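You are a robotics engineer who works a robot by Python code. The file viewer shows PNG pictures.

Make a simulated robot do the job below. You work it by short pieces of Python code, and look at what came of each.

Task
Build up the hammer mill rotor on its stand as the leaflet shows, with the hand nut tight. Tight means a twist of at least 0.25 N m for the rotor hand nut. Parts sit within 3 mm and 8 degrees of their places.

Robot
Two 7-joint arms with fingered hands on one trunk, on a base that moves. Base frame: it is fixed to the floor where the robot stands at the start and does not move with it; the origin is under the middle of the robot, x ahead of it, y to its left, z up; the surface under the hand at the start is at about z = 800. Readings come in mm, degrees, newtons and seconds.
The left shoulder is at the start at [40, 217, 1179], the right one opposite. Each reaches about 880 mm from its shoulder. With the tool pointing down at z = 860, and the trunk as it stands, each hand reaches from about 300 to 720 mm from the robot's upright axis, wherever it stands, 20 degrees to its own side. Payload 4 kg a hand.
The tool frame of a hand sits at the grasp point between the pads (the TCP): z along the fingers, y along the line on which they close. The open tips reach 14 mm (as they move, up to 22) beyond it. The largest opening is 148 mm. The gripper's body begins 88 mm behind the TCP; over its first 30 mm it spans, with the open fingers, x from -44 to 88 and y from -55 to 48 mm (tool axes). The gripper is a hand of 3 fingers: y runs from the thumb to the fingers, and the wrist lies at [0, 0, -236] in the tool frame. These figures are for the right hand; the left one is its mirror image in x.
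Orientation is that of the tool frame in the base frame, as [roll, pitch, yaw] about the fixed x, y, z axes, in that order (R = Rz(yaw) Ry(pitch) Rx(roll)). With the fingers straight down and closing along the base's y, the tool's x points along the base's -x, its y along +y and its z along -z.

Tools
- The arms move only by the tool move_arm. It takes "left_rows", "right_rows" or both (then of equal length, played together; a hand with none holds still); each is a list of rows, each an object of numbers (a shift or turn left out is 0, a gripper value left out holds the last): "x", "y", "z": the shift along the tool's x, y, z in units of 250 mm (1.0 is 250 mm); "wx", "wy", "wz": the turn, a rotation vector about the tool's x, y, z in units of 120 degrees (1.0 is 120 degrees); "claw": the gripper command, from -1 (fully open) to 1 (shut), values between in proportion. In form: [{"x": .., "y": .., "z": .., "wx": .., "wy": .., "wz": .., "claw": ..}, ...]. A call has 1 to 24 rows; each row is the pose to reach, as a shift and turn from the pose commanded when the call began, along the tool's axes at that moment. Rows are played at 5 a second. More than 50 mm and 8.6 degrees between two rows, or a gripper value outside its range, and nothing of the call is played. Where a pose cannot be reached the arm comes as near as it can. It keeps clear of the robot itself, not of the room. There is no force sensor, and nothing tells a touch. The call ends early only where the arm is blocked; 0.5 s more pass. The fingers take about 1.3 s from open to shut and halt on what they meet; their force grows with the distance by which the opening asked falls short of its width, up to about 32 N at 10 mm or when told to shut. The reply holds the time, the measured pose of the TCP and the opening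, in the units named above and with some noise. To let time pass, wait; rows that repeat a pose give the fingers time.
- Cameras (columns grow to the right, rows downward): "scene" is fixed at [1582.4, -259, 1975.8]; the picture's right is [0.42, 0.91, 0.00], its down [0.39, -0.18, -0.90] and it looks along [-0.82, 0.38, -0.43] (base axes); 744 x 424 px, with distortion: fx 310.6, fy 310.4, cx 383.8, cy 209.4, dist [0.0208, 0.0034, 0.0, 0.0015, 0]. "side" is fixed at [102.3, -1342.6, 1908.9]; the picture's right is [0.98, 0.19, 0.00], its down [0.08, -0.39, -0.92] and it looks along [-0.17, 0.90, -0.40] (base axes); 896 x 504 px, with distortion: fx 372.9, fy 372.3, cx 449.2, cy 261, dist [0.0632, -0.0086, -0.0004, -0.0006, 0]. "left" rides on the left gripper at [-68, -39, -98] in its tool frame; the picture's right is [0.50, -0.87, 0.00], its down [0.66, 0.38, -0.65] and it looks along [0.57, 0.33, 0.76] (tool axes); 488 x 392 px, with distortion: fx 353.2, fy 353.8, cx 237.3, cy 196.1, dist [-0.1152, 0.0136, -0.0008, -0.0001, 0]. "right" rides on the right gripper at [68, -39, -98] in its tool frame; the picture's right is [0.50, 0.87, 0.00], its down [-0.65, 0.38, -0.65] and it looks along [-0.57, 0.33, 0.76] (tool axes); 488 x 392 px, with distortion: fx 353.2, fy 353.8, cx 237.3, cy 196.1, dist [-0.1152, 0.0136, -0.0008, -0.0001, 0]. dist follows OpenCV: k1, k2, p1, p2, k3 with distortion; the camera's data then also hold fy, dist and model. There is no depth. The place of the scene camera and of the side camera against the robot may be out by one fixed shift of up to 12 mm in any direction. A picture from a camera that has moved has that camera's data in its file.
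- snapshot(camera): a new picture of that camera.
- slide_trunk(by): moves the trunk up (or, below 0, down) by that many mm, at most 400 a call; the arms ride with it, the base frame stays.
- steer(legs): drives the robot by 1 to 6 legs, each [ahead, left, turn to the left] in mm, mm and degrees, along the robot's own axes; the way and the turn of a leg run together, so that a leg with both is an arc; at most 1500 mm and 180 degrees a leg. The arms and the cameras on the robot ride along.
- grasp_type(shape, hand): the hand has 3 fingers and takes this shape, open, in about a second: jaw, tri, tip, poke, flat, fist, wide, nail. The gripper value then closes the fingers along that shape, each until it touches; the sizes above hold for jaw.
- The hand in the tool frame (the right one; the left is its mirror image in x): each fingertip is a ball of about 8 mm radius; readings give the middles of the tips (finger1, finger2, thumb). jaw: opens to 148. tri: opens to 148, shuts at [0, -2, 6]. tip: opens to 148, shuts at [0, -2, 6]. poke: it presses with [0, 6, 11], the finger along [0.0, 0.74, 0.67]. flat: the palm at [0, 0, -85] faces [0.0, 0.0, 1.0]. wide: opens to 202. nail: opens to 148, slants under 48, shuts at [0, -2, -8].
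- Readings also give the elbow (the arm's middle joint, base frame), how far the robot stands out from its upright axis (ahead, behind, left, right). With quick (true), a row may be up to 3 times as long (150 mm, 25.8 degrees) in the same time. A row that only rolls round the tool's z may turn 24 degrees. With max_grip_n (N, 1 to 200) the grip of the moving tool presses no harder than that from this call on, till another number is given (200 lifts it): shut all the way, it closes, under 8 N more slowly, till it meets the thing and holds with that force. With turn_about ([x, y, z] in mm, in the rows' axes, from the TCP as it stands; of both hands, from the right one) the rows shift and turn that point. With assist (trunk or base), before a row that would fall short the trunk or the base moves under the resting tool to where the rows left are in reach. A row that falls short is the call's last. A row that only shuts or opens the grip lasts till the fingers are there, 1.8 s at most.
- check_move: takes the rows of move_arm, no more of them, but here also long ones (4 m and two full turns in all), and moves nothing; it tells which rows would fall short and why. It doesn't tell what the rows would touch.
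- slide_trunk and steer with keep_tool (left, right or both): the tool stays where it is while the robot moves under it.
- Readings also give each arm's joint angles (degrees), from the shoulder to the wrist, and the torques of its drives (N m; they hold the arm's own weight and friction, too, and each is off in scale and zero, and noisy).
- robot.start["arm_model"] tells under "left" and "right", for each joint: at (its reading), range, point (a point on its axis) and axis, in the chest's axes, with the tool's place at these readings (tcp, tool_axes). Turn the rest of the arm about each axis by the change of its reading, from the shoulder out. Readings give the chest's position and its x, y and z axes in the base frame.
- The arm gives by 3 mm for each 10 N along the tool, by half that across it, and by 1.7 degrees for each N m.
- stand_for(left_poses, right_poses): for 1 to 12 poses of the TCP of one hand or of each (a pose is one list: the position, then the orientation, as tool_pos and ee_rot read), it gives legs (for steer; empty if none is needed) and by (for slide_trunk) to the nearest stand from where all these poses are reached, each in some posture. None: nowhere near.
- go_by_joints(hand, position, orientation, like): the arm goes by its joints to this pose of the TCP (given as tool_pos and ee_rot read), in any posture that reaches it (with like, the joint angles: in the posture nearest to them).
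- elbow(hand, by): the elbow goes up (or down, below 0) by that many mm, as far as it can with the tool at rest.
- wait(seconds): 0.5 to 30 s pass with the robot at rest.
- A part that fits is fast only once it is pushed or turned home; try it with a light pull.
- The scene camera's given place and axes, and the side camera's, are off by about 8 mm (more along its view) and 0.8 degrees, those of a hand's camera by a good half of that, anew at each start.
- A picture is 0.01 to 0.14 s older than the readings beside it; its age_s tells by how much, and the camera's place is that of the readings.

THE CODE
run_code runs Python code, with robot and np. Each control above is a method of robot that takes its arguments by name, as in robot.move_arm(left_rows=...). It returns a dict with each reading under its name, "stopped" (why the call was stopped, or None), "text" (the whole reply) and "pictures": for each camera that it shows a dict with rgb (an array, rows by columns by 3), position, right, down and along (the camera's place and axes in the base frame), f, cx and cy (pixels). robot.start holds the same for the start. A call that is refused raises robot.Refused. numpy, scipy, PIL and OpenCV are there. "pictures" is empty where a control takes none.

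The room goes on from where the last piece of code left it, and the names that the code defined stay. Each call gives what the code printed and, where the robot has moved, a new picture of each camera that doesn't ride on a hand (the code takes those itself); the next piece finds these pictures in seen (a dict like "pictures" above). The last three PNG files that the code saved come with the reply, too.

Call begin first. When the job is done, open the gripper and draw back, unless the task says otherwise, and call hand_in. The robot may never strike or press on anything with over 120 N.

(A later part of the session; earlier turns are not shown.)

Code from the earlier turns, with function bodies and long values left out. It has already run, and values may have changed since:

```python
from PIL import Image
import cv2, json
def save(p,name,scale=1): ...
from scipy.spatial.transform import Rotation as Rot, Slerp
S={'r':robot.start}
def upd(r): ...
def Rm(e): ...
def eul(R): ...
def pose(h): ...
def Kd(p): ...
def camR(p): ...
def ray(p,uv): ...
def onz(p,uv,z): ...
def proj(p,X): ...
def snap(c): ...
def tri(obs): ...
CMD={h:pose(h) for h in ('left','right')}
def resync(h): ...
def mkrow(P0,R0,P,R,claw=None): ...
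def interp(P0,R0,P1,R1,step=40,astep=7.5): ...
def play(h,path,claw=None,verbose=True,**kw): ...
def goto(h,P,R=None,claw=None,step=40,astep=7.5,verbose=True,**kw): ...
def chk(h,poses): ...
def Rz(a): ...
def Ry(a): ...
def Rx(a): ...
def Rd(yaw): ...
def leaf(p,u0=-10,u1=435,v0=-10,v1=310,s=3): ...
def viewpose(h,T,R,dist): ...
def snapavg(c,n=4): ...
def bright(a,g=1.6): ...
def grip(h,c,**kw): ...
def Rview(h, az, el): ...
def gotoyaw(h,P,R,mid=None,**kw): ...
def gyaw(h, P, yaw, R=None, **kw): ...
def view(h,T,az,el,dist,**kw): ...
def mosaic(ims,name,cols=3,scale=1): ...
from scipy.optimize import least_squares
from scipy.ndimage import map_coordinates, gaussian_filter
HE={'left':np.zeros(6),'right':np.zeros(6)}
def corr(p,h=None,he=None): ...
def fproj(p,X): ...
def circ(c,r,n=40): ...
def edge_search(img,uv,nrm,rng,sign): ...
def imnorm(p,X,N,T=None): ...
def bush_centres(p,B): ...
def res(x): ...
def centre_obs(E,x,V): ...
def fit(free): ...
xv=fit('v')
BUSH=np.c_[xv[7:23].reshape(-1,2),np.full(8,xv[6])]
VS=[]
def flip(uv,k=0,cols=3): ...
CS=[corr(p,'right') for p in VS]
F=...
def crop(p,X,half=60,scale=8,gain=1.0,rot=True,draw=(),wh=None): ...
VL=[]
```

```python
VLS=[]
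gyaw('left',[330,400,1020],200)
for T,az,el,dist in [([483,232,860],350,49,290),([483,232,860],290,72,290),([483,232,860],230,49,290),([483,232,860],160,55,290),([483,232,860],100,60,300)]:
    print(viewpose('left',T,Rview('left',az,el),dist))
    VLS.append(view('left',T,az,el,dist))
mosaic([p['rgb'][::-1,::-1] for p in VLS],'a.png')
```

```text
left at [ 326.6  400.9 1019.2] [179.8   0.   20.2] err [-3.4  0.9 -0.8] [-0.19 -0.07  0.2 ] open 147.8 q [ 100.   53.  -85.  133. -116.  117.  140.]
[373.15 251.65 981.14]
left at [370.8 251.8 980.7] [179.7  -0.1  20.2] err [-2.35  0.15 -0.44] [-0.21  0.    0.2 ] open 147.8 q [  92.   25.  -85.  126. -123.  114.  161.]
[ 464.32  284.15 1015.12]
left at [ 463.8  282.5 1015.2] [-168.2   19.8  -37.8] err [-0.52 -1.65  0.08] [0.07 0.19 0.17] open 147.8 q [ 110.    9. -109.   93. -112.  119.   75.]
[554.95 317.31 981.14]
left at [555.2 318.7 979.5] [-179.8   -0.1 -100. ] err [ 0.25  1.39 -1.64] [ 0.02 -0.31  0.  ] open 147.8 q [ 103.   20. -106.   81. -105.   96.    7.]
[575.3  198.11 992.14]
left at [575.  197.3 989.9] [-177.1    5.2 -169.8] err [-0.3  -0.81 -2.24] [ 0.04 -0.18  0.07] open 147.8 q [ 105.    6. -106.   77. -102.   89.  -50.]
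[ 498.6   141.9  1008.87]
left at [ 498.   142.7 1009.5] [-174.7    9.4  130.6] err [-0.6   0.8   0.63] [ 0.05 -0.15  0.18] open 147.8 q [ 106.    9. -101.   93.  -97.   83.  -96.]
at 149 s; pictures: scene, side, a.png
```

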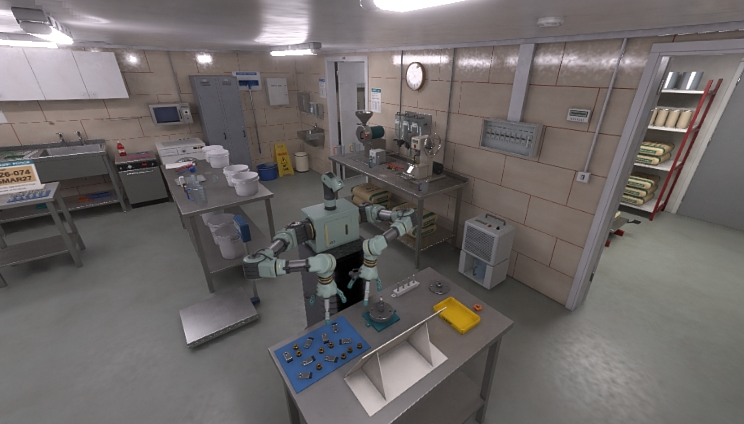

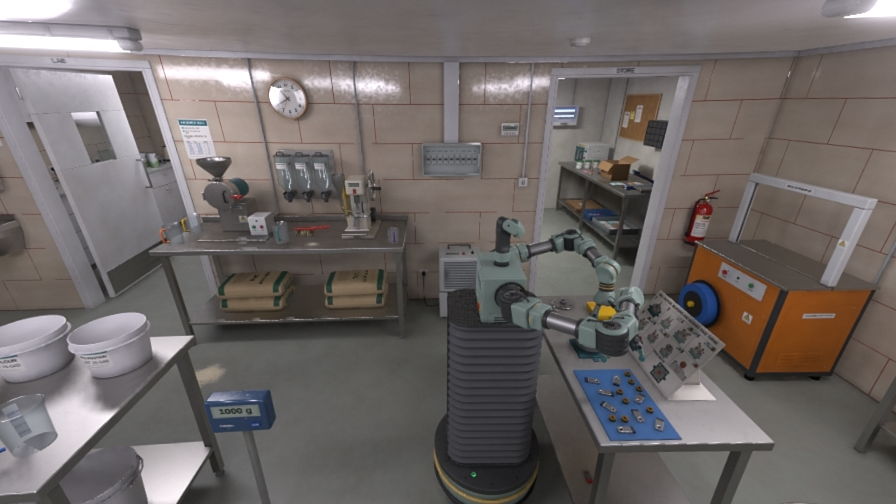

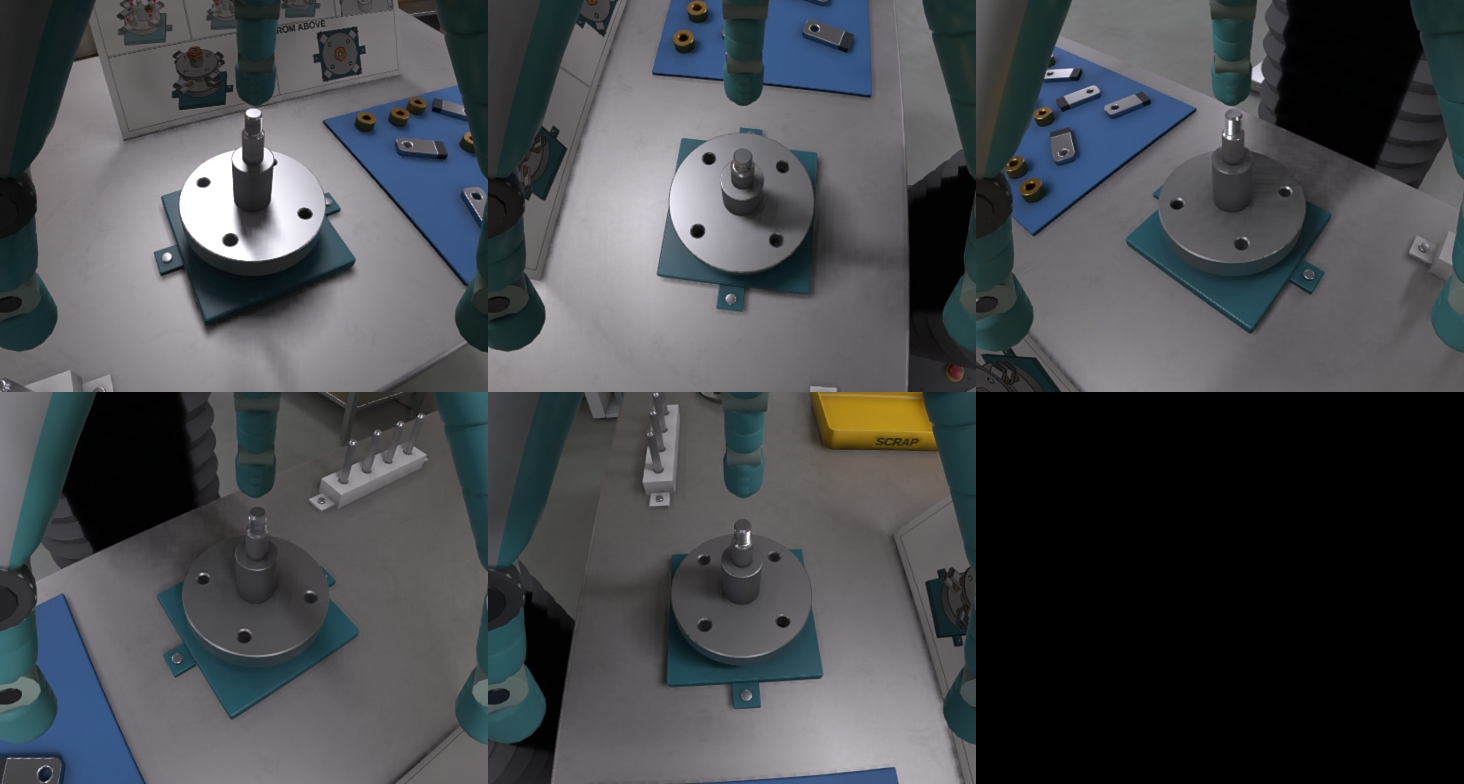

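```python
def toolpose(p,h):
    # tool pose implied by the picture's reported camera pose
    sx=1 if h=='right' else -1
    if h not in MOUNT: raise
    Rc=camR(p); R=Rc@MOUNT[h][1].T; return np.array(p['position'],float)-R@MOUNT[h][0],R
MOUNT={}
upd(robot.wait(seconds=0.5))
for h in ('left','right'):
    ms=[]
    for k in range(5):
        upd(robot.wait(seconds=0.5)); p=snap(h); P,R=pose(h); ms.append(np.r_[R.T@(p['position']-P),Rot.from_matrix(R.T@camR(p)).as_rotvec()])
    ms=np.array(ms); print(ms.std(0)*[1,1,1,57,57,57]); m=ms.mean(0); MOUNT[h]=(m[:3],Rot.from_rotvec(m[3:]).as_matrix()); print(h,MOUNT[h][0],MOUNT[h][1].T.round(4).tolist())
def finger_pts(P,R,op):
    rt=8+op/2; f=(rt-19)/63
    poly=np.array([[43,-85],[48+18*f,-36],[33+47*f,-8],[rt,6]]); out=[]
    for a in (30,150,270):
        for i in range(3):
            for s in np.linspace(0,1,6):
                r,z=poly[i]*(1-s)+poly[i+1]*s; out.append([r*np.cos(np.radians(a)),r*np.sin(np.radians(a)),z])
    return P+np.array(out)@R.T
def occl_sph(o,X,C,rad):
    d=X-o; L=np.linalg.norm(d,axis=1); d=d/L[:,None]; t=d@(C-o).T
    d2=np.sum((C-o)**2,1)[None]-t*t
    return ((d2<rad*rad)&(t>0)&(t<L[:,None])).any(1)
def occl_cyl(o,X,c,r,z0,z1):
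    d=X-o; oc=o[:2]-c[:2]; a=np.sum(d[:,:2]**2,1); b=d[:,:2]@oc; cc=oc@oc-r*r; D=b*b-a*cc
    ok=D>0; sq=np.sqrt(np.maximum(D,0)); t0=(-b-sq)/a; t1=(-b+sq)/a
    ta=(z0-o[2])/d[:,2]; tb=(z1-o[2])/d[:,2]; lo=np.maximum(np.maximum(t0,np.minimum(ta,tb)),0); hi=np.minimum(np.minimum(t1,np.maximum(ta,tb)),1)
    return ok&(hi>lo)
# params: cx,cy,yaw,zdisc,Rdisc,zbot,Rh,rh,a,zpt,zpb,rs,zs
SP=np.array([483.2,232.4,14.3,852,60,833,46.7,4.8,67,810,801,16,898.])
def stand_pts(sp,o,spec=None):
    # returns X,N,T,channel,sign for the model edges seen from o
    cx,cy,yaw,zd,Rd_,zb,Rh,rh,a,zpt,zpb,rs,zs=sp; C=np.array([cx,cy,0]); Q=Rz(yaw); Xs=[];Ns=[];Ts=[];ch=[];sg=[];grp=[]
    def add(X,N,c,s,g,T=None):
        X=np.atleast_2d(X); N=np.broadcast_to(N,X.shape); Xs.append(X);Ns.append(N);Ts.append(np.cross([0,0,1.],N) if T is None else np.broadcast_to(T,X.shape)); ch.extend([c]*len(X)); sg.extend([s]*len(X)); grp.extend([g]*len(X))
    for k in range(4):
        n=Q@Rz(90*k)@[1,0,0]; t=np.cross([0,0,1.],n); s=np.r_[np.linspace(-.94,-.26,14),np.linspace(.26,.94,14)]
        facing=(o-C-n*67)@n>0
        add(C+n*a+s[:,None]*t*a+[0,0,zpb if facing else zpt],n,0,-1,0)
    X,N=circ(C+[0,0,zb],Rd_,72); add(X,N,0,1,1)
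    for k in range(4):
        X,N=circ(C+Q@Rz(45+90*k)@[Rh,0,0]+[0,0,zd-0.5],rh,16); add(X,N,1,1,2)
    X,N=circ(C+[0,0,zd-0.4],Rd_,72); add(X,N,0,1,3)
    v=C-o; v[2]=0; v/=np.linalg.norm(v); l=np.array([-v[1],v[0],0])
    for sgn in (1,-1):
        add(C+sgn*l*rs+np.linspace(858,892,10)[:,None]*[0,0,1],sgn*l,1,0,4,np.array([0,0,1.]))
    return np.vstack(Xs),np.vstack(Ns),np.vstack(Ts),np.array(ch),np.array(sg),np.array(grp)
def stand_edges(c,h,sp,rng,op=148,occ=None,groups=(0,1,2,3,4)):
    o=c['position']; X,N,T,ch,sg,grp=stand_pts(sp,o); C=np.array([sp[0],sp[1],0])
    vis=~occl_sph(o,X,finger_pts(*toolpose(c,h),op),13)
    vis&=~(occl_cyl(o,X,C,sp[4]+2,sp[5]-2,sp[3]+2)&(grp==0))
    facing=np.sum((o-X)*N,1)>0
    vis&=~((grp==1)&~facing); vis&=~((grp==3)&facing)
    vis&=~((occl_cyl(o,X,C,19,sp[3],900)|occl_cyl(o,X,C,10,sp[3],941))&(grp!=4))
    # disc rims only where the plate lies behind
    d=X-o; Y=o+d*((sp[9]-o[2])/d[:,2])[:,None]; Yl=(Y-C)@Rz(sp[2]); vis&=~(((grp==1)|(grp==3))&(np.abs(Yl[:,:2]).max(1)>sp[8]-4))
    vis&=np.isin(grp,groups)
    if occ is not None: vis&=~occ(o,X)
    uv,n=imnorm(c,X,N,T); a=c['rgb'].astype(float)
    im0=gaussian_filter(100*(a[...,1]+a[...,2]-2*a[...,0])/(a.sum(2).mean()),0.6); im1=gaussian_filter(a.mean(2),0.5)
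    e=np.zeros_like(uv); g=np.zeros(len(uv))
    for cc,im in ((0,im0),(1,im1)):
        for s in (-1,0,1):
            m=(ch==cc)&(sg==s)&vis
            if m.any(): e[m],g[m]=edge_search(im,uv[m],n[m],rng,s)
    ok=vis&(g>np.where(ch==0,2.0,5))
    return ok,e,n,grp
ALL=[('right',p) for p in VS]+[('left',p) for p in VLS]
def unpack(x): return x[:13],{'right':x[13:19],'left':x[19:25]},x[25:].reshape(-1,6)
x=np.r_[SP,HE['right'],np.zeros(6),np.zeros(60)]
for h,p in ALL[5:]:
    pass
mosaic([crop(corr(p,h),[483,232,850],120,2,1.3,draw=[(stand_pts(SP,p['position'])[0],(255,0,0))]) for h,p in ALL[1:]],'a.png')
```

```text
[0.03 0.02 0.04 0.   0.   0.  ]
left [-69.96 -40.06 -96.34] [[0.5012, -0.8653, 0.0014], [0.6552, 0.3784, -0.6538], [0.5652, 0.3286, 0.7567]]
[0. 0. 0. 0. 0. 0.]
right [ 68.22 -41.62 -98.14] [[0.5016, 0.8651, -0.0003], [-0.6556, 0.3799, -0.6526], [-0.5644, 0.3276, 0.7577]]
at 155 s; pictures: scene, side, a.png
```

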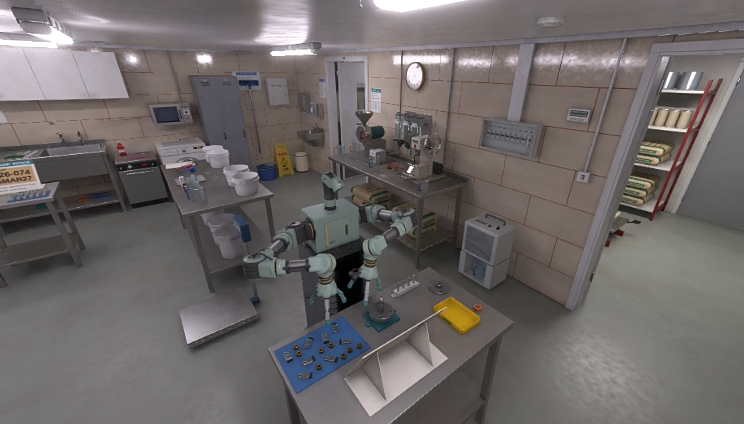

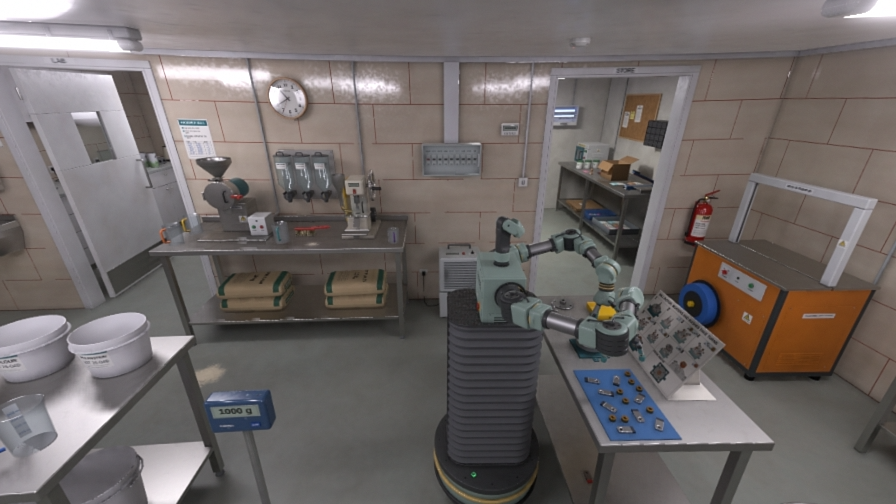

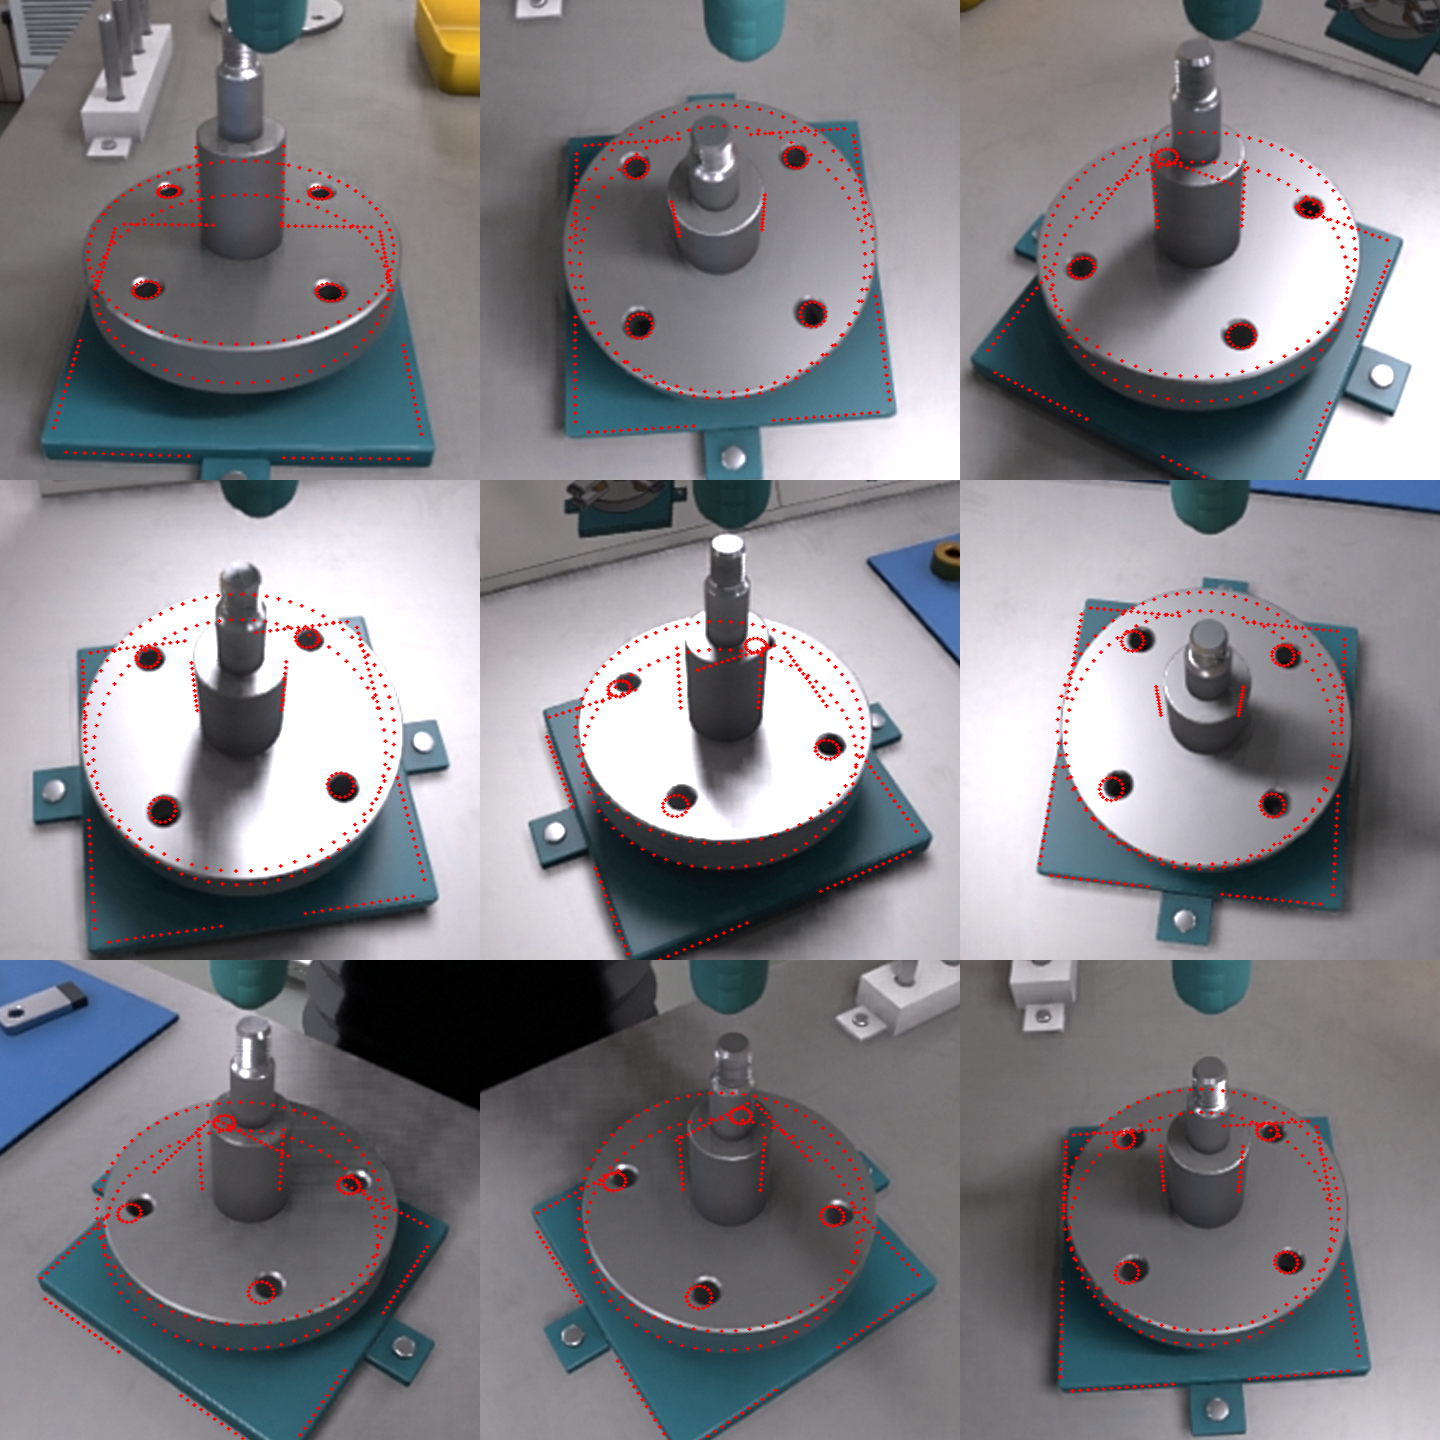

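```python
SP[8]=70; SP[5]=828
x=np.r_[SP,HE['right'],[2.5,2,0,0,0,0],np.zeros(60)]
he0=HE['right'].copy()
def cams(x):
    sp,he,pv=unpack(x); return sp,[corr(corr(p,he=he[h]),he=pv[i]) for i,(h,p) in enumerate(ALL)]
for rng in (7,4,2.5,1.5):
    sp,cs=cams(x); E=[stand_edges(c,h,sp,rng) for c,(h,p) in zip(cs,ALL)]
    def res(x):
        sp,cs=cams(x); out=[]
        for c,(h,p),(ok,e,n,grp) in zip(cs,ALL,E):
            X=stand_pts(sp,p['position'])[0]; out.append(np.sum((fproj(c,X[ok])-e[ok])*n[ok],1))
        _,he,pv=unpack(x)
        return np.concatenate(out+[(pv*[.5,.5,.5,2,2,2]).ravel()*0.5,(he['right']-he0)*[.3,.3,.3,2,2,2],he['left']*[.1,.1,.1,.7,.7,.7]])
    s=least_squares(res,x,loss='soft_l1',f_scale=0.4,max_nfev=12); x=s.x
    print(rng,[int(e[0].sum()) for e in E],np.median(np.abs(s.fun)))
sp,he,pv=unpack(x); print(sp,he,pv,sep='\n'); xS=x.copy()
sp,cs=cams(x)
mosaic([crop(c,[483,232,850],120,2,1.3,draw=[(stand_pts(sp,c['position'])[0][e[0]],(255,0,0))]) for c,e in zip(cs[1:],E[1:])],'a.png')
```

```text
7 [165, 161, 206, 149, 181, 135, 214, 157, 163, 188] 0.33298093858147043
4 [164, 162, 201, 143, 172, 143, 207, 157, 166, 176] 0.266917028723812
2.5 [163, 162, 197, 138, 167, 142, 202, 154, 164, 168] 0.25732576735887996
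1.5 [163, 162, 188, 137, 166, 141, 200, 153, 163, 170] 0.2492062805563456
[    482.74     232.52      14.04     851.06      62.66     830.24      46.61       5.55      70.3      810.       800.94      16.06 -390630.91]
{'right': array([ 0.15,  1.5 ,  0.54,  0.27,  0.48, -0.57]), 'left': array([ 1.69,  0.57, -4.3 ,  0.32,  0.23, -0.52])}
[[ 1.11  1.37 -0.17  0.19 -0.14  0.13]
 [ 0.26 -1.11  0.73 -0.18  0.07  0.1 ]
 [ 0.06  0.87 -0.89  0.28 -0.14 -0.05]
 [-0.49 -0.98  0.51 -0.04  0.01  0.02]
 [-0.22  0.4   0.41  0.09  0.18  0.  ]
 [-0.8  -3.87  0.38 -0.4   0.12 -0.01]
 [ 0.21 -1.08  0.28 -0.2  -0.12 -0.05]
 [ 0.42  0.27 -1.15  0.22  0.02 -0.1 ]
 [ 0.7   1.17  0.15  0.22 -0.04  0.02]
 [-0.3   2.02 -0.34  0.25  0.13 -0.05]]
at 155 s; pictures: a.png
```

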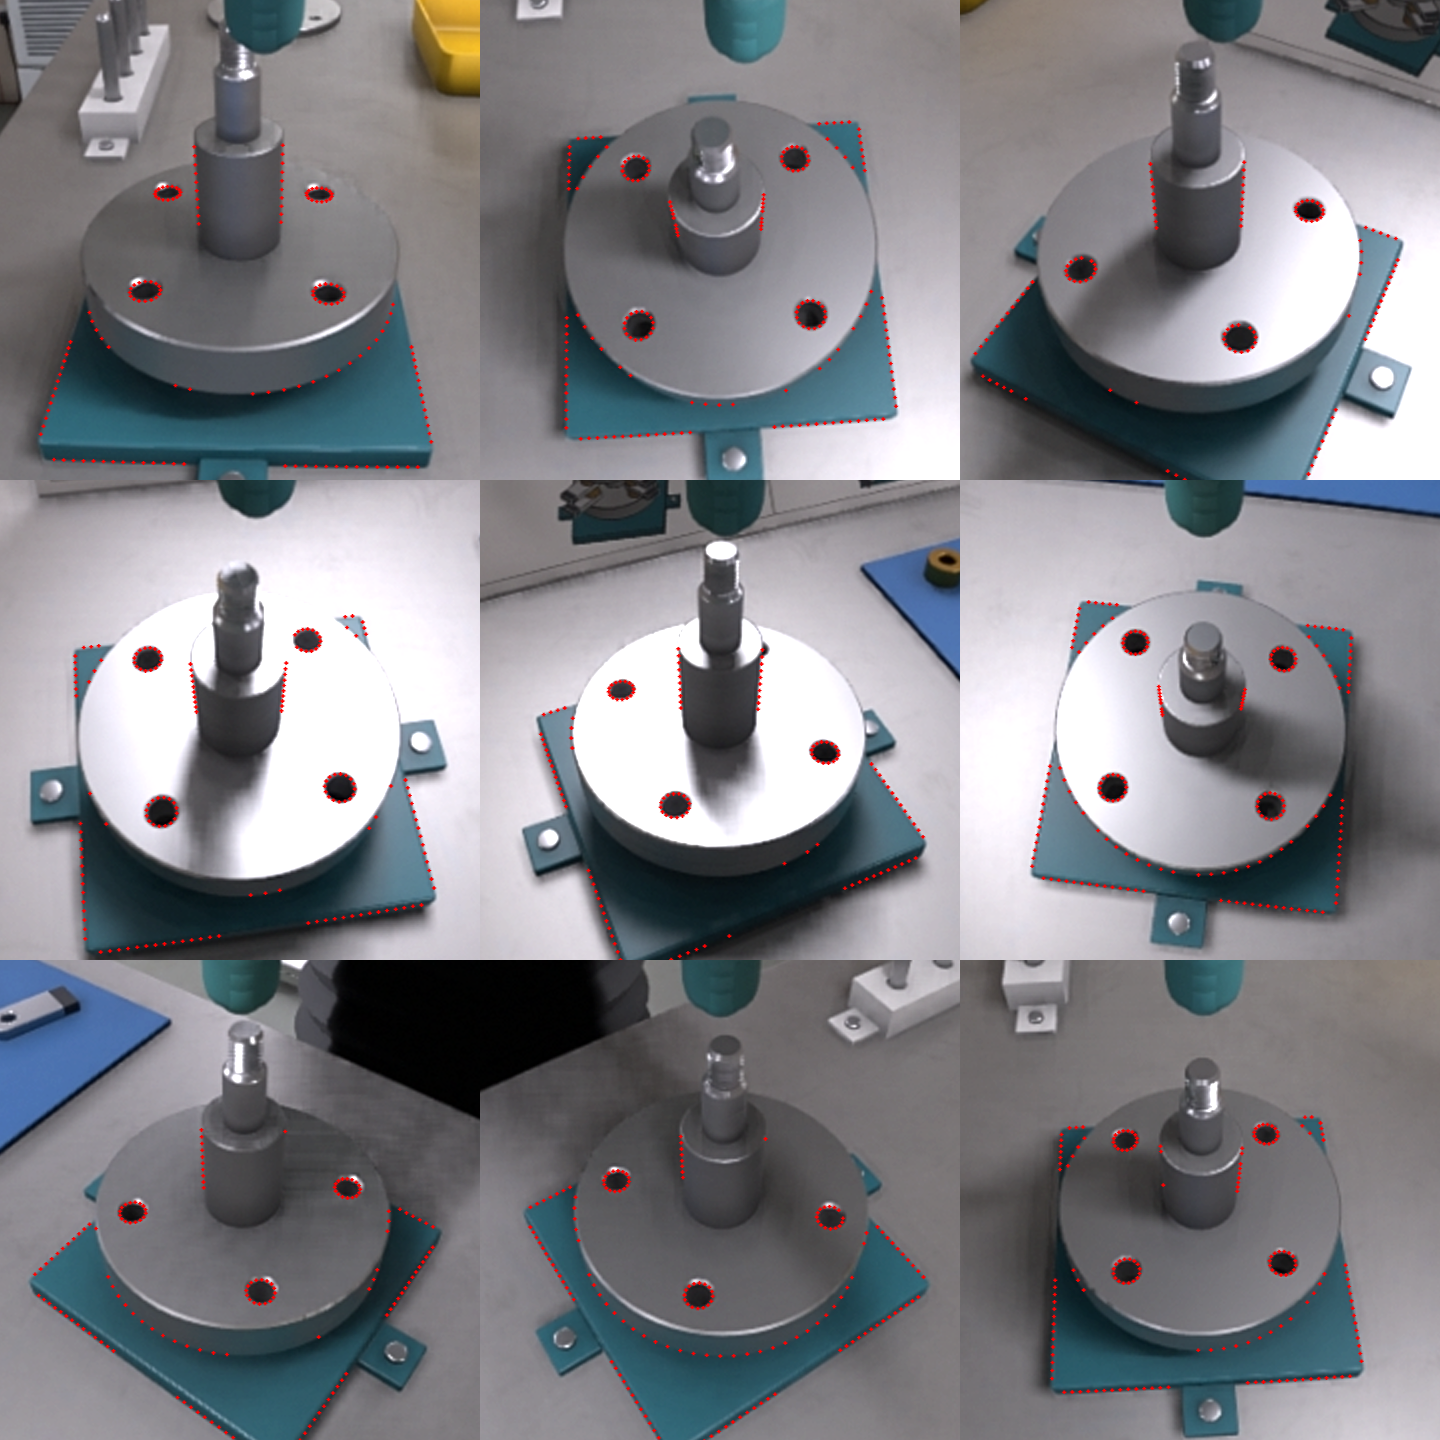

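```python
sp,he,pv=unpack(xS); SP=sp.copy(); SP[12]=898; HE['right']=he['right'].copy(); HE['left']=he['left'].copy()
C0=np.array([SP[0],SP[1],0]); SYAW=SP[2]; ZD=851.3
HOLE={n:C0+Rz(SYAW+a)@[SP[6],0,0] for n,a in (('FL',45),('NL',135),('NR',225),('FR',315))}; HANG={'FL':SYAW+45,'NL':SYAW+135,'NR':SYAW+225,'FR':SYAW+315}
print(HOLE)
CL=[corr(p,'left') for p in VL]
def f2(uv,k): return flip(((uv[0]+.5)/1.5-.5,(uv[1]+.5)/1.5-.5),k,2)
tops=[[(304,295),(1039,223),(375,788),(1191,811)],[(373,262),(1099,257),(373,829),(1123,833)],[(435,232),(1164,295),(370,882),(1050,857)],[(493,207),(1236,337),(367,946),(974,883)]]
bots=[[(314,363),(1047,284),None,(1181,872)],[(375,330),(1098,317),None,(1121,894)],[(430,301),(1155,353),None,(1058,917)],[(480,274),(1216,393),(369,1015),(992,940)]]
PT=[];PB=[]
for t,b in zip(tops,bots):
    X,e=tri([(CL[k],f2(u,k)) for k,u in enumerate(t)]); PT.append(X); print(X,e)
    X,e=tri([(CL[k],f2(u,k)) for k,u in enumerate(b) if u]); PB.append(X); print('  ',X,e)
Image.fromarray(crop(CL[0],(PT[0]+PB[1])/2,60,10,1.5)).save('a.png')
```

```text
{'FL': array([506.72, 272.49,   0.  ]), 'NL': array([442.76, 256.5 ,   0.  ]), 'NR': array([458.76, 192.55,   0.  ]), 'FR': array([522.71, 208.54,   0.  ])}
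[350.68 396.24 877.49] [array([-0.9, -0.1]), array([1. , 0.2]), array([-0.1,  1.1]), array([ 0.5, -1.6])]
   [351.52 395.37 820.78] [array([0. , 0.5]), array([1.2, 0.4]), array([ 0.8, -0.8])]
[340.89 434.99 877.94] [array([-1.5,  0.6]), array([1.9, 0.4]), array([-0.2,  0.6]), array([ 0.1, -1.8])]
   [341.61 435.08 820.93] [array([-0.2,  0.1]), array([0.8, 0.5]), array([ 0.5, -0.6])]
[331.19 473.83 877.95] [array([-2.2,  0.3]), array([1.9, 0.1]), array([-0.6,  1.3]), array([-0. , -2.1])]
   [331.59 474.63 820.62] [array([-0.5,  0.3]), array([1.3, 0.5]), array([ 0.5, -0.8])]
[321.73 512.71 877.93] [array([-1.1,  1. ]), array([ 2.5, -0.4]), array([-0.2,  1.1]), array([ 0.7, -2. ])]
   [321.67 514.28 820.53] [array([-0.9,  0.1]), array([1.3, 1.3]), array([1. , 0.2]), array([ 0.6, -1.6])]
at 155 s; pictures: a.png
```

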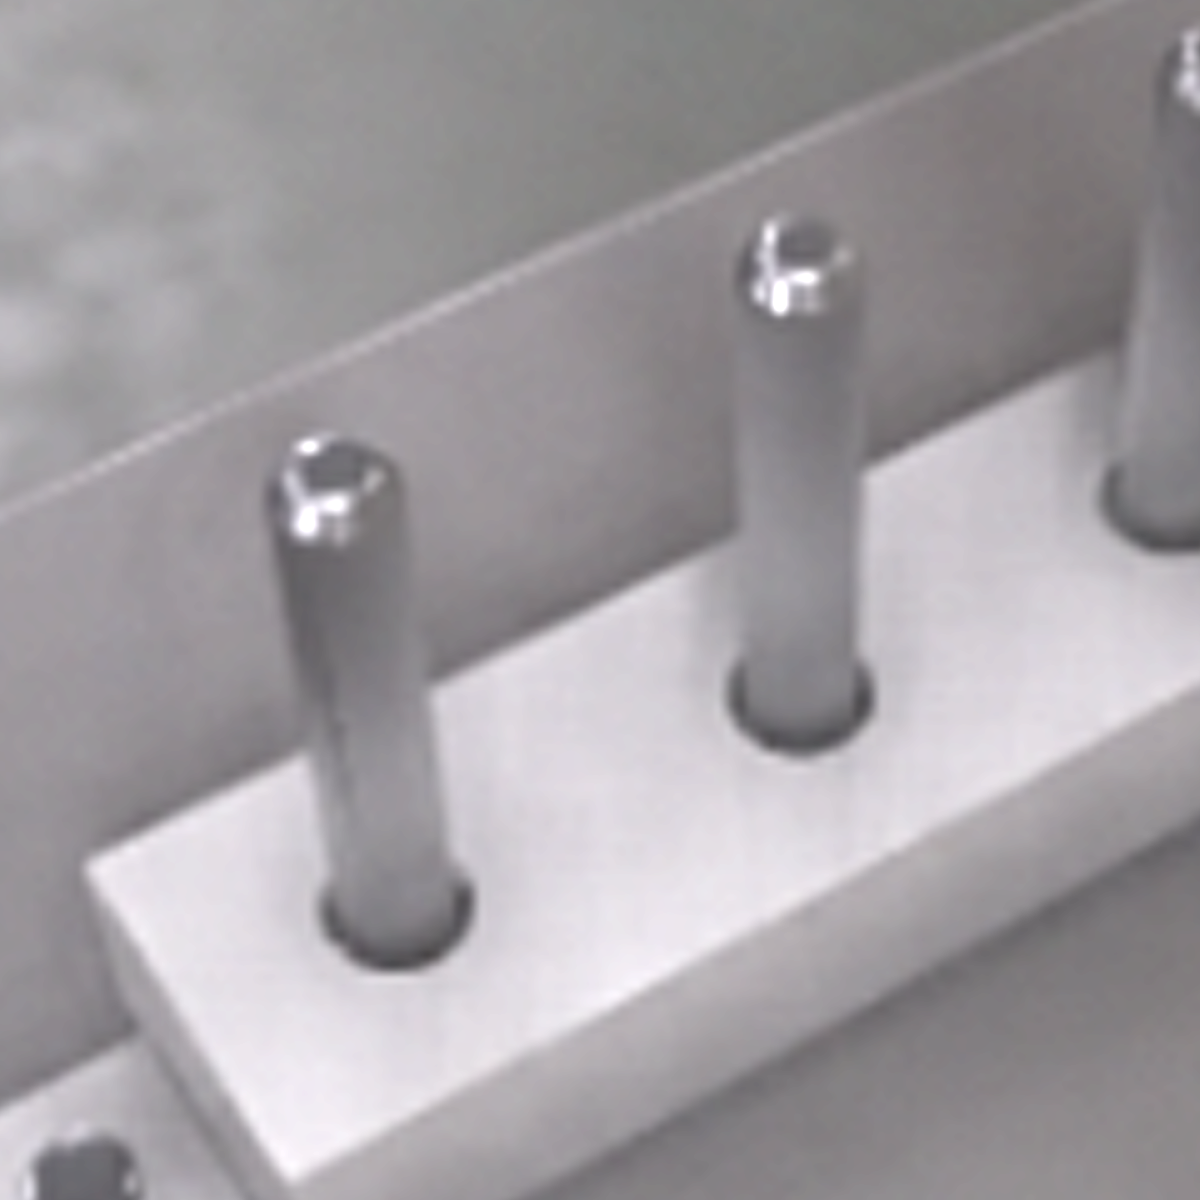

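```python
def clawfor(op): return float(np.clip(1-op/74,-1,1))
def settle(h,P,R,tol=0.3,n=3,verbose=True,**kw):
    P=np.array(P,float)
    for i in range(n):
        resync(h); Pm,Rm_=CMD[h]; e=np.linalg.norm(P-Pm); ea=np.degrees(np.linalg.norm(Rot.from_matrix(Rm_.T@R).as_rotvec()))
        if e<tol and ea<0.2: break
        play(h,[(P,R),(P,R)],verbose=False,**kw)
    Pm,Rm_=pose(h); CMD[h]=(P,R)
    if verbose: print(h,'settled',Pm,'err',Pm-P,np.degrees(Rot.from_matrix(Rm_@R.T).as_rotvec()),'n',i,'open',S['r'][h+'_opening'])
def cam(h,n=2):
    return corr(snapavg(h,n),h)
def axis_pts(P,R,z0,z1,n=15): return P+np.linspace(z0,z1,n)[:,None]*R[:,2]
PINS=[(np.array(a)+np.array(b))/2 for a,b in zip(PT,PB)]
gyaw('left',[420,340,1000],44,claw=clawfor(28))
P=np.r_[PT[0][:2],905]
gyaw('left',P+[0,0,40],44); goto('left',P); settle('left',P,Rd(44))
c=cam('left'); Pm,Rm_=pose('left')
print(S['r']['left_fingertips'])
tips=Pm+np.array(S['r']['left_fingertips'])@Rm_.T
Image.fromarray(crop(c,Pm-[0,0,25],150,4,1.3,draw=[(axis_pts(Pm,Rm_,0,85,18),(255,0,0)),(tips,(255,255,0)),(np.array([PT[0],PB[0],PT[1],PB[1]]),(0,255,0))])).save('a.png')
```

```text
left at [418.1 340.2 999.9] [ 180.     0.  -136.2] err [-1.9  0.2 -0.1] [ 0.   0.  -0.2] open 28.5 q [ 110.   36. -106.  116. -106.   95.  -10.]
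left at [347.2 394.9 944.6] [-179.9    0.  -136.2] err [-3.48 -1.34 -0.4 ] [-0.07 -0.07 -0.2 ] open 28.5 q [ 106.   49. -111.  131. -115.   91.   -5.]
left at [348.2 395.9 903.6] [ 180.    -0.1 -136.2] err [-2.48 -0.34 -1.4 ] [-0.07  0.07 -0.2 ] open 28.6 q [ 101.   48. -113.  130. -120.   88.   -3.]
left settled [350.4 396.3 904.9] err [-0.28  0.06 -0.1 ] [ 0.42 -0.15 -0.4 ] n 2 open 28.6
[[-18.6, 10.8, 6.3], [19.2, 11.1, 5.6], [0.4, -22.1, 6.6]]
at 163 s; pictures: scene, side, a.png
```

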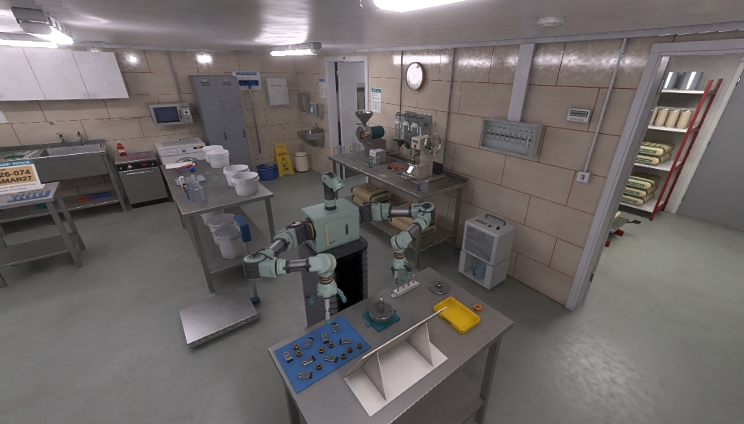

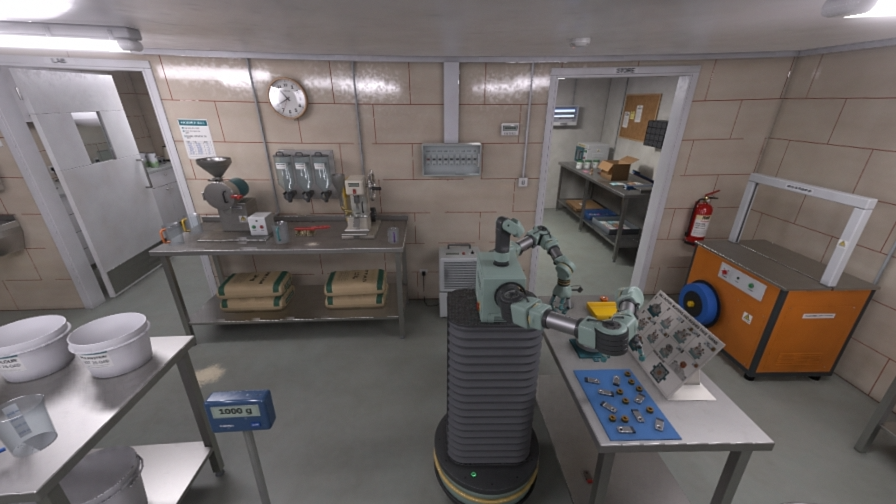

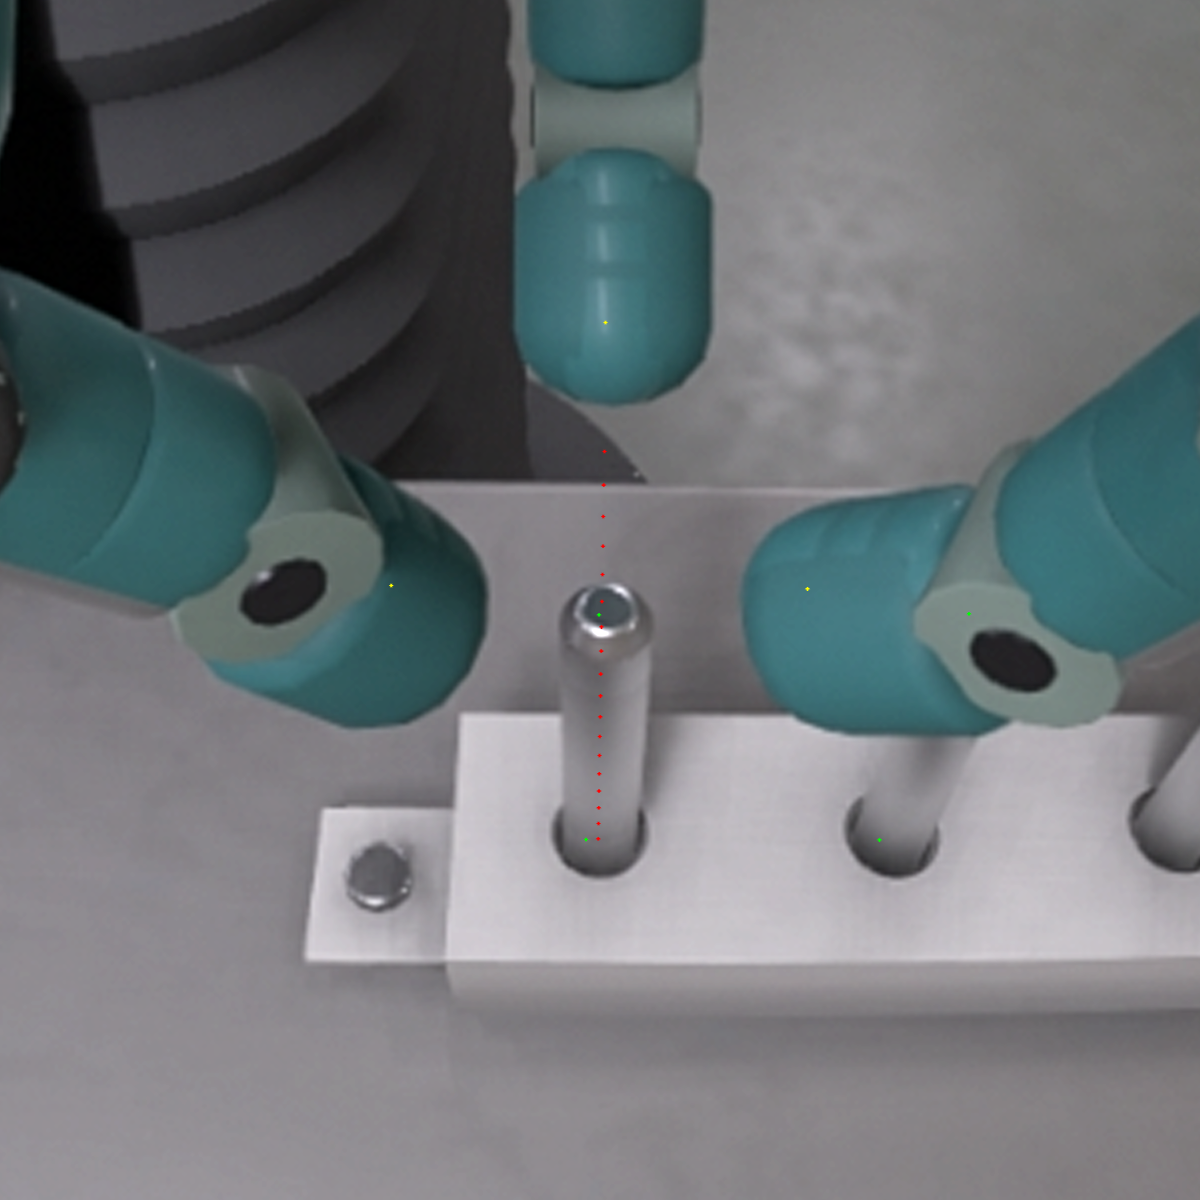

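```python
P=np.r_[PT[0][:2],872]
goto('left',P,step=15); settle('left',P,Rd(44),tol=0.5)
r=grip('left',1,max_grip_n=20); print(r['left_opening'],r['left_fingertips'],r['left_tool_pos'])
c0=cam('left'); Pm0,Rm0=pose('left')
goto('left',P+[0,0,30],step=6)
goto('left',P+[0,0,60],step=15)
print(S['r']['left_fingertips'])
c=cam('left'); Pm,Rm_=pose('left')
mosaic([crop(c0,Pm0-[0,0,25],120,3,1.3,draw=[(axis_pts(Pm0,Rm0,0,70,15),(255,0,0))]),crop(c,Pm-[0,0,25],120,3,1.3,draw=[(axis_pts(Pm,Rm_,0,70,15),(255,0,0))])],'a.png',2)
```

```text
left at [350.4 396.2 870.4] [-179.9    0.3 -136.2] err [-0.28 -0.04 -1.6 ] [ 0.14 -0.29 -0.2 ] open 28.6 q [  96.   48. -114.  129. -125.   86.   -1.]
left settled [349.9 396.4 872.3] err [-0.78  0.16  0.3 ] [-0.28  0.    0.2 ] n 2 open 28.6
5.4 [[-9.1, 4.4, 4.6], [9.0, 5.8, 4.7], [0.3, -9.1, 5.1]] [351.0, 396.8, 872.4]
left at [352.1 397.  902.5] [-179.8   -0.3 -135.8] err [1.42 0.76 0.5 ] [-0.35  0.08  0.2 ] open 5.4 q [ 100.   49. -112.  130. -120.   88.   -3.]
left at [351.2 395.8 933.5] [-179.8   -0.2 -135.8] err [ 0.52 -0.44  1.5 ] [-0.28  0.    0.2 ] open 5.4 q [ 104.   49. -110.  130. -117.   91.   -5.]
[[-9.1, 4.4, 4.6], [9.0, 5.8, 4.7], [0.7, -8.2, 5.2]]
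at 170 s; pictures: scene, side, a.png
```

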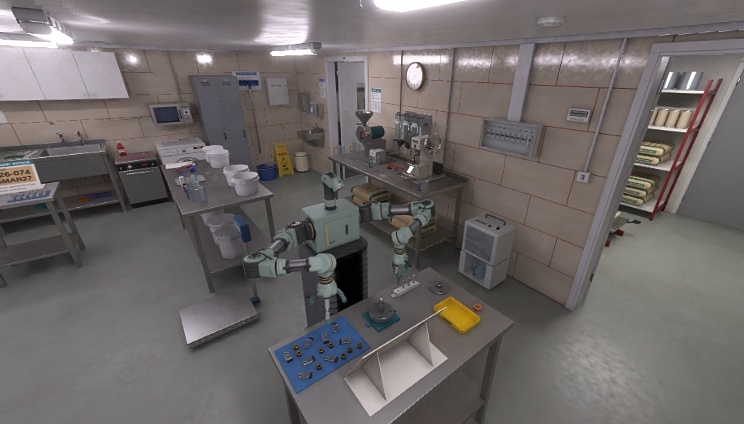

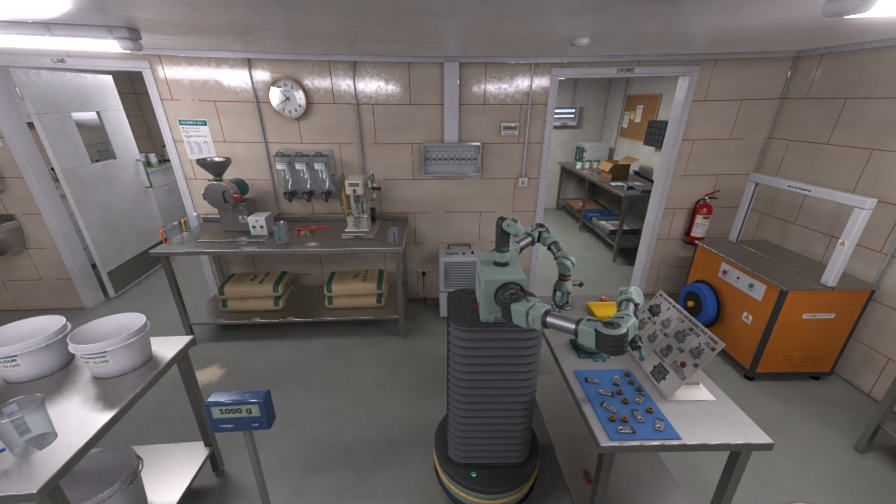

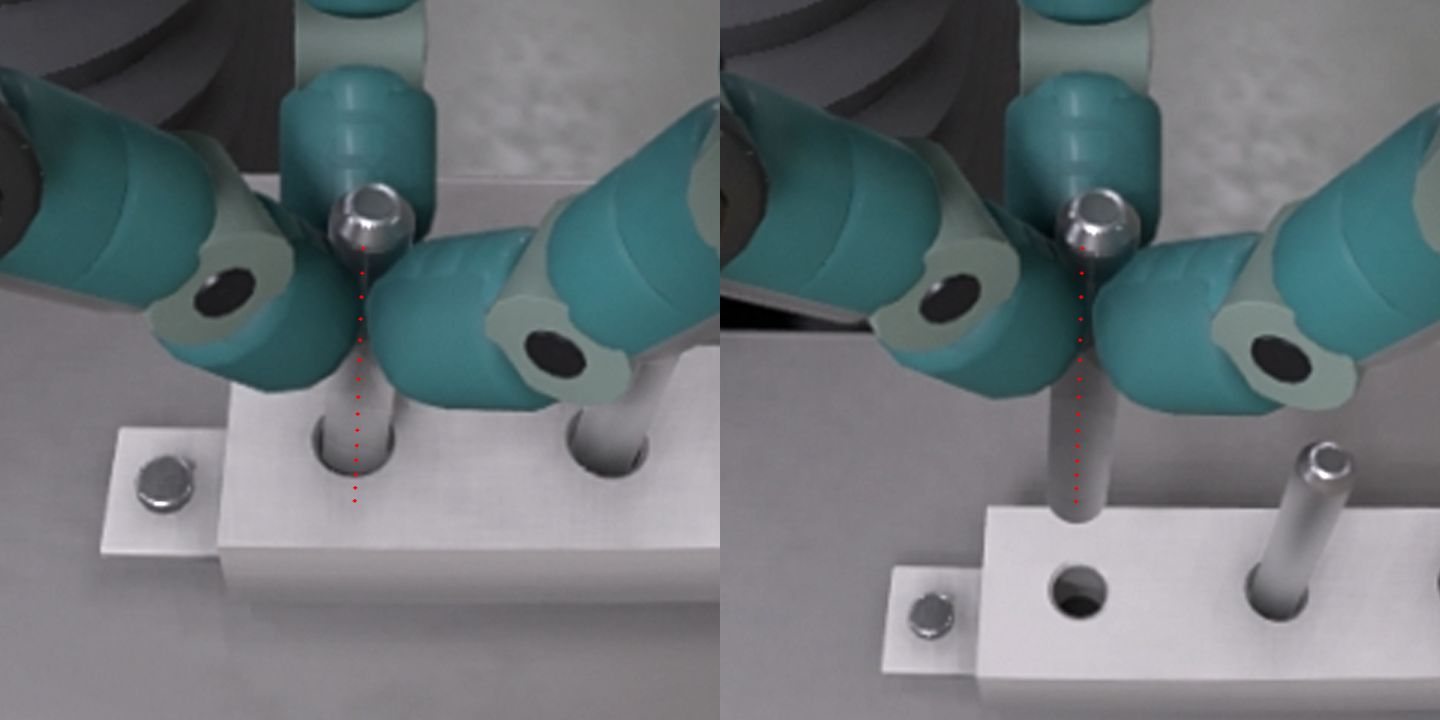

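```python
def hand_spheres(h,P,R,op):
    sx=1 if h=='right' else -1
    F=finger_pts(P,R,op); B=np.array([[0,0,-105,55],[0,0,-150,45],[0,0,-195,45],[0,0,-240,55],[sx*76,-44,-110,26.]])
    return np.vstack([np.c_[F,np.full(len(F),10)],np.c_[P+B[:,:3]@R.T,B[:,3]]])
def hclear(a,b):
    return (np.linalg.norm(a[:,None,:3]-b[None,:,:3],axis=2)-a[:,None,3]-b[None,:,3]).min()
Ro=Rview('right',105,25); Po=viewpose('right',C0+[0,0,875],Ro,350); print(Po)
for n,psi in (('FR',59),('FL',29),('NR',209),('NL',215)):
    print(n,hclear(hand_spheres('right',Po,Ro,148),hand_spheres('left',HOLE[n]+[0,0,905],Rd(psi),10)))
gyaw('right',Po,75,Ro)
goto('left',[360,390,1025])
gyaw('left',HOLE['FR']+[0,0,1025],59)
P=HOLE['FR']+[0,0,931]; goto('left',P,step=25); settle('left',P,Rd(59),tol=0.5)
def locate(c,h,op,occ=None,groups=(0,1,2,3,4),rngs=(5,3,1.5),verbose=True):
    x=np.zeros(6)
    for rng in rngs:
        cc=corr(c,he=x); ok,e,n,grp=stand_edges(cc,h,SP,rng,op,occ,groups); X=stand_pts(SP,cc['position'])[0][ok]
        s=least_squares(lambda x:np.r_[np.sum((fproj(corr(c,he=x),X)-e[ok])*n[ok],1),x*[.4,.4,.4,2.5,2.5,2.5]],x,loss='soft_l1',f_scale=0.4); x=s.x
    cc=corr(c,he=x); cc['used']=X
    if verbose: print('locate',h,ok.sum(),x,'med',np.median(np.abs(s.fun)).round(2))
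    return cc
def occ_hand(h):
    P,R=pose(h); sp_=hand_spheres(h,P,R,S['r'][h+'_opening'])
    return lambda o,X: occl_sph(o,X,sp_[:-5,:3],14)
cl=locate(cam('left'),'left',8); cr=locate(cam('right'),'right',148,occ_hand('left'))
H=HOLE['FR']+[0,0,ZD]
ax=axis_pts(H,np.eye(3),0,60,13)
mosaic([crop(cl,H+[0,0,15],70,5,1.3,draw=[(ax,(255,0,0)),(cl['used'],(0,255,0))]),crop(cr,H+[0,0,30],70,5,1.3,draw=[(ax,(255,0,0)),(cr['used'],(0,255,0))])],'a.png',2)
```

```text
[536.23  33.99 965.63]
FR 36.44860712901476
FL 99.961790116706
NR 38.02262077975719
NL 100.93442289778406
right at [533.9  32.3 963.4] [ 167.5   20.5 -107.6] err [-2.33 -1.69 -2.23] [-0.33 -0.06 -0.33] open 147.5 q [  84.   51.  -81.  105. -104.   91.   53.]
left at [ 363.2  392.4 1027. ] [-179.8   -0.3 -135.8] err [3.2 2.4 2. ] [-0.35  0.08  0.2 ] open 5.7 q [ 115.   48. -105.  126. -106.  100.  -14.]
left at [ 523.5  208.  1024.1] [ 179.8   -0.4 -121.1] err [ 0.79 -0.54 -0.9 ] [-0.24  0.38 -0.1 ] open 5.7 q [ 108.   10. -102.   84. -102.  100.   -2.]
left at [523.1 207.7 929.5] [-180.    -0.3 -121.2] err [ 0.39 -0.84 -1.5 ] [-0.26  0.15 -0.2 ] open 5.7 q [  98.    9. -105.   86. -108.   91.    4.]
left settled [522.4 208.6 931.3] err [-0.31  0.06  0.3 ] [-0.27 -0.07 -0.2 ] n 2 open 5.7
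locate left 79 [ 0.55  0.76  1.37  0.08  0.18 -0.03] med 0.23
locate right 155 [ 0.16 -0.09 -0.17  0.08  0.12  0.13] med 0.26
at 178 s; pictures: scene, side, a.png
```

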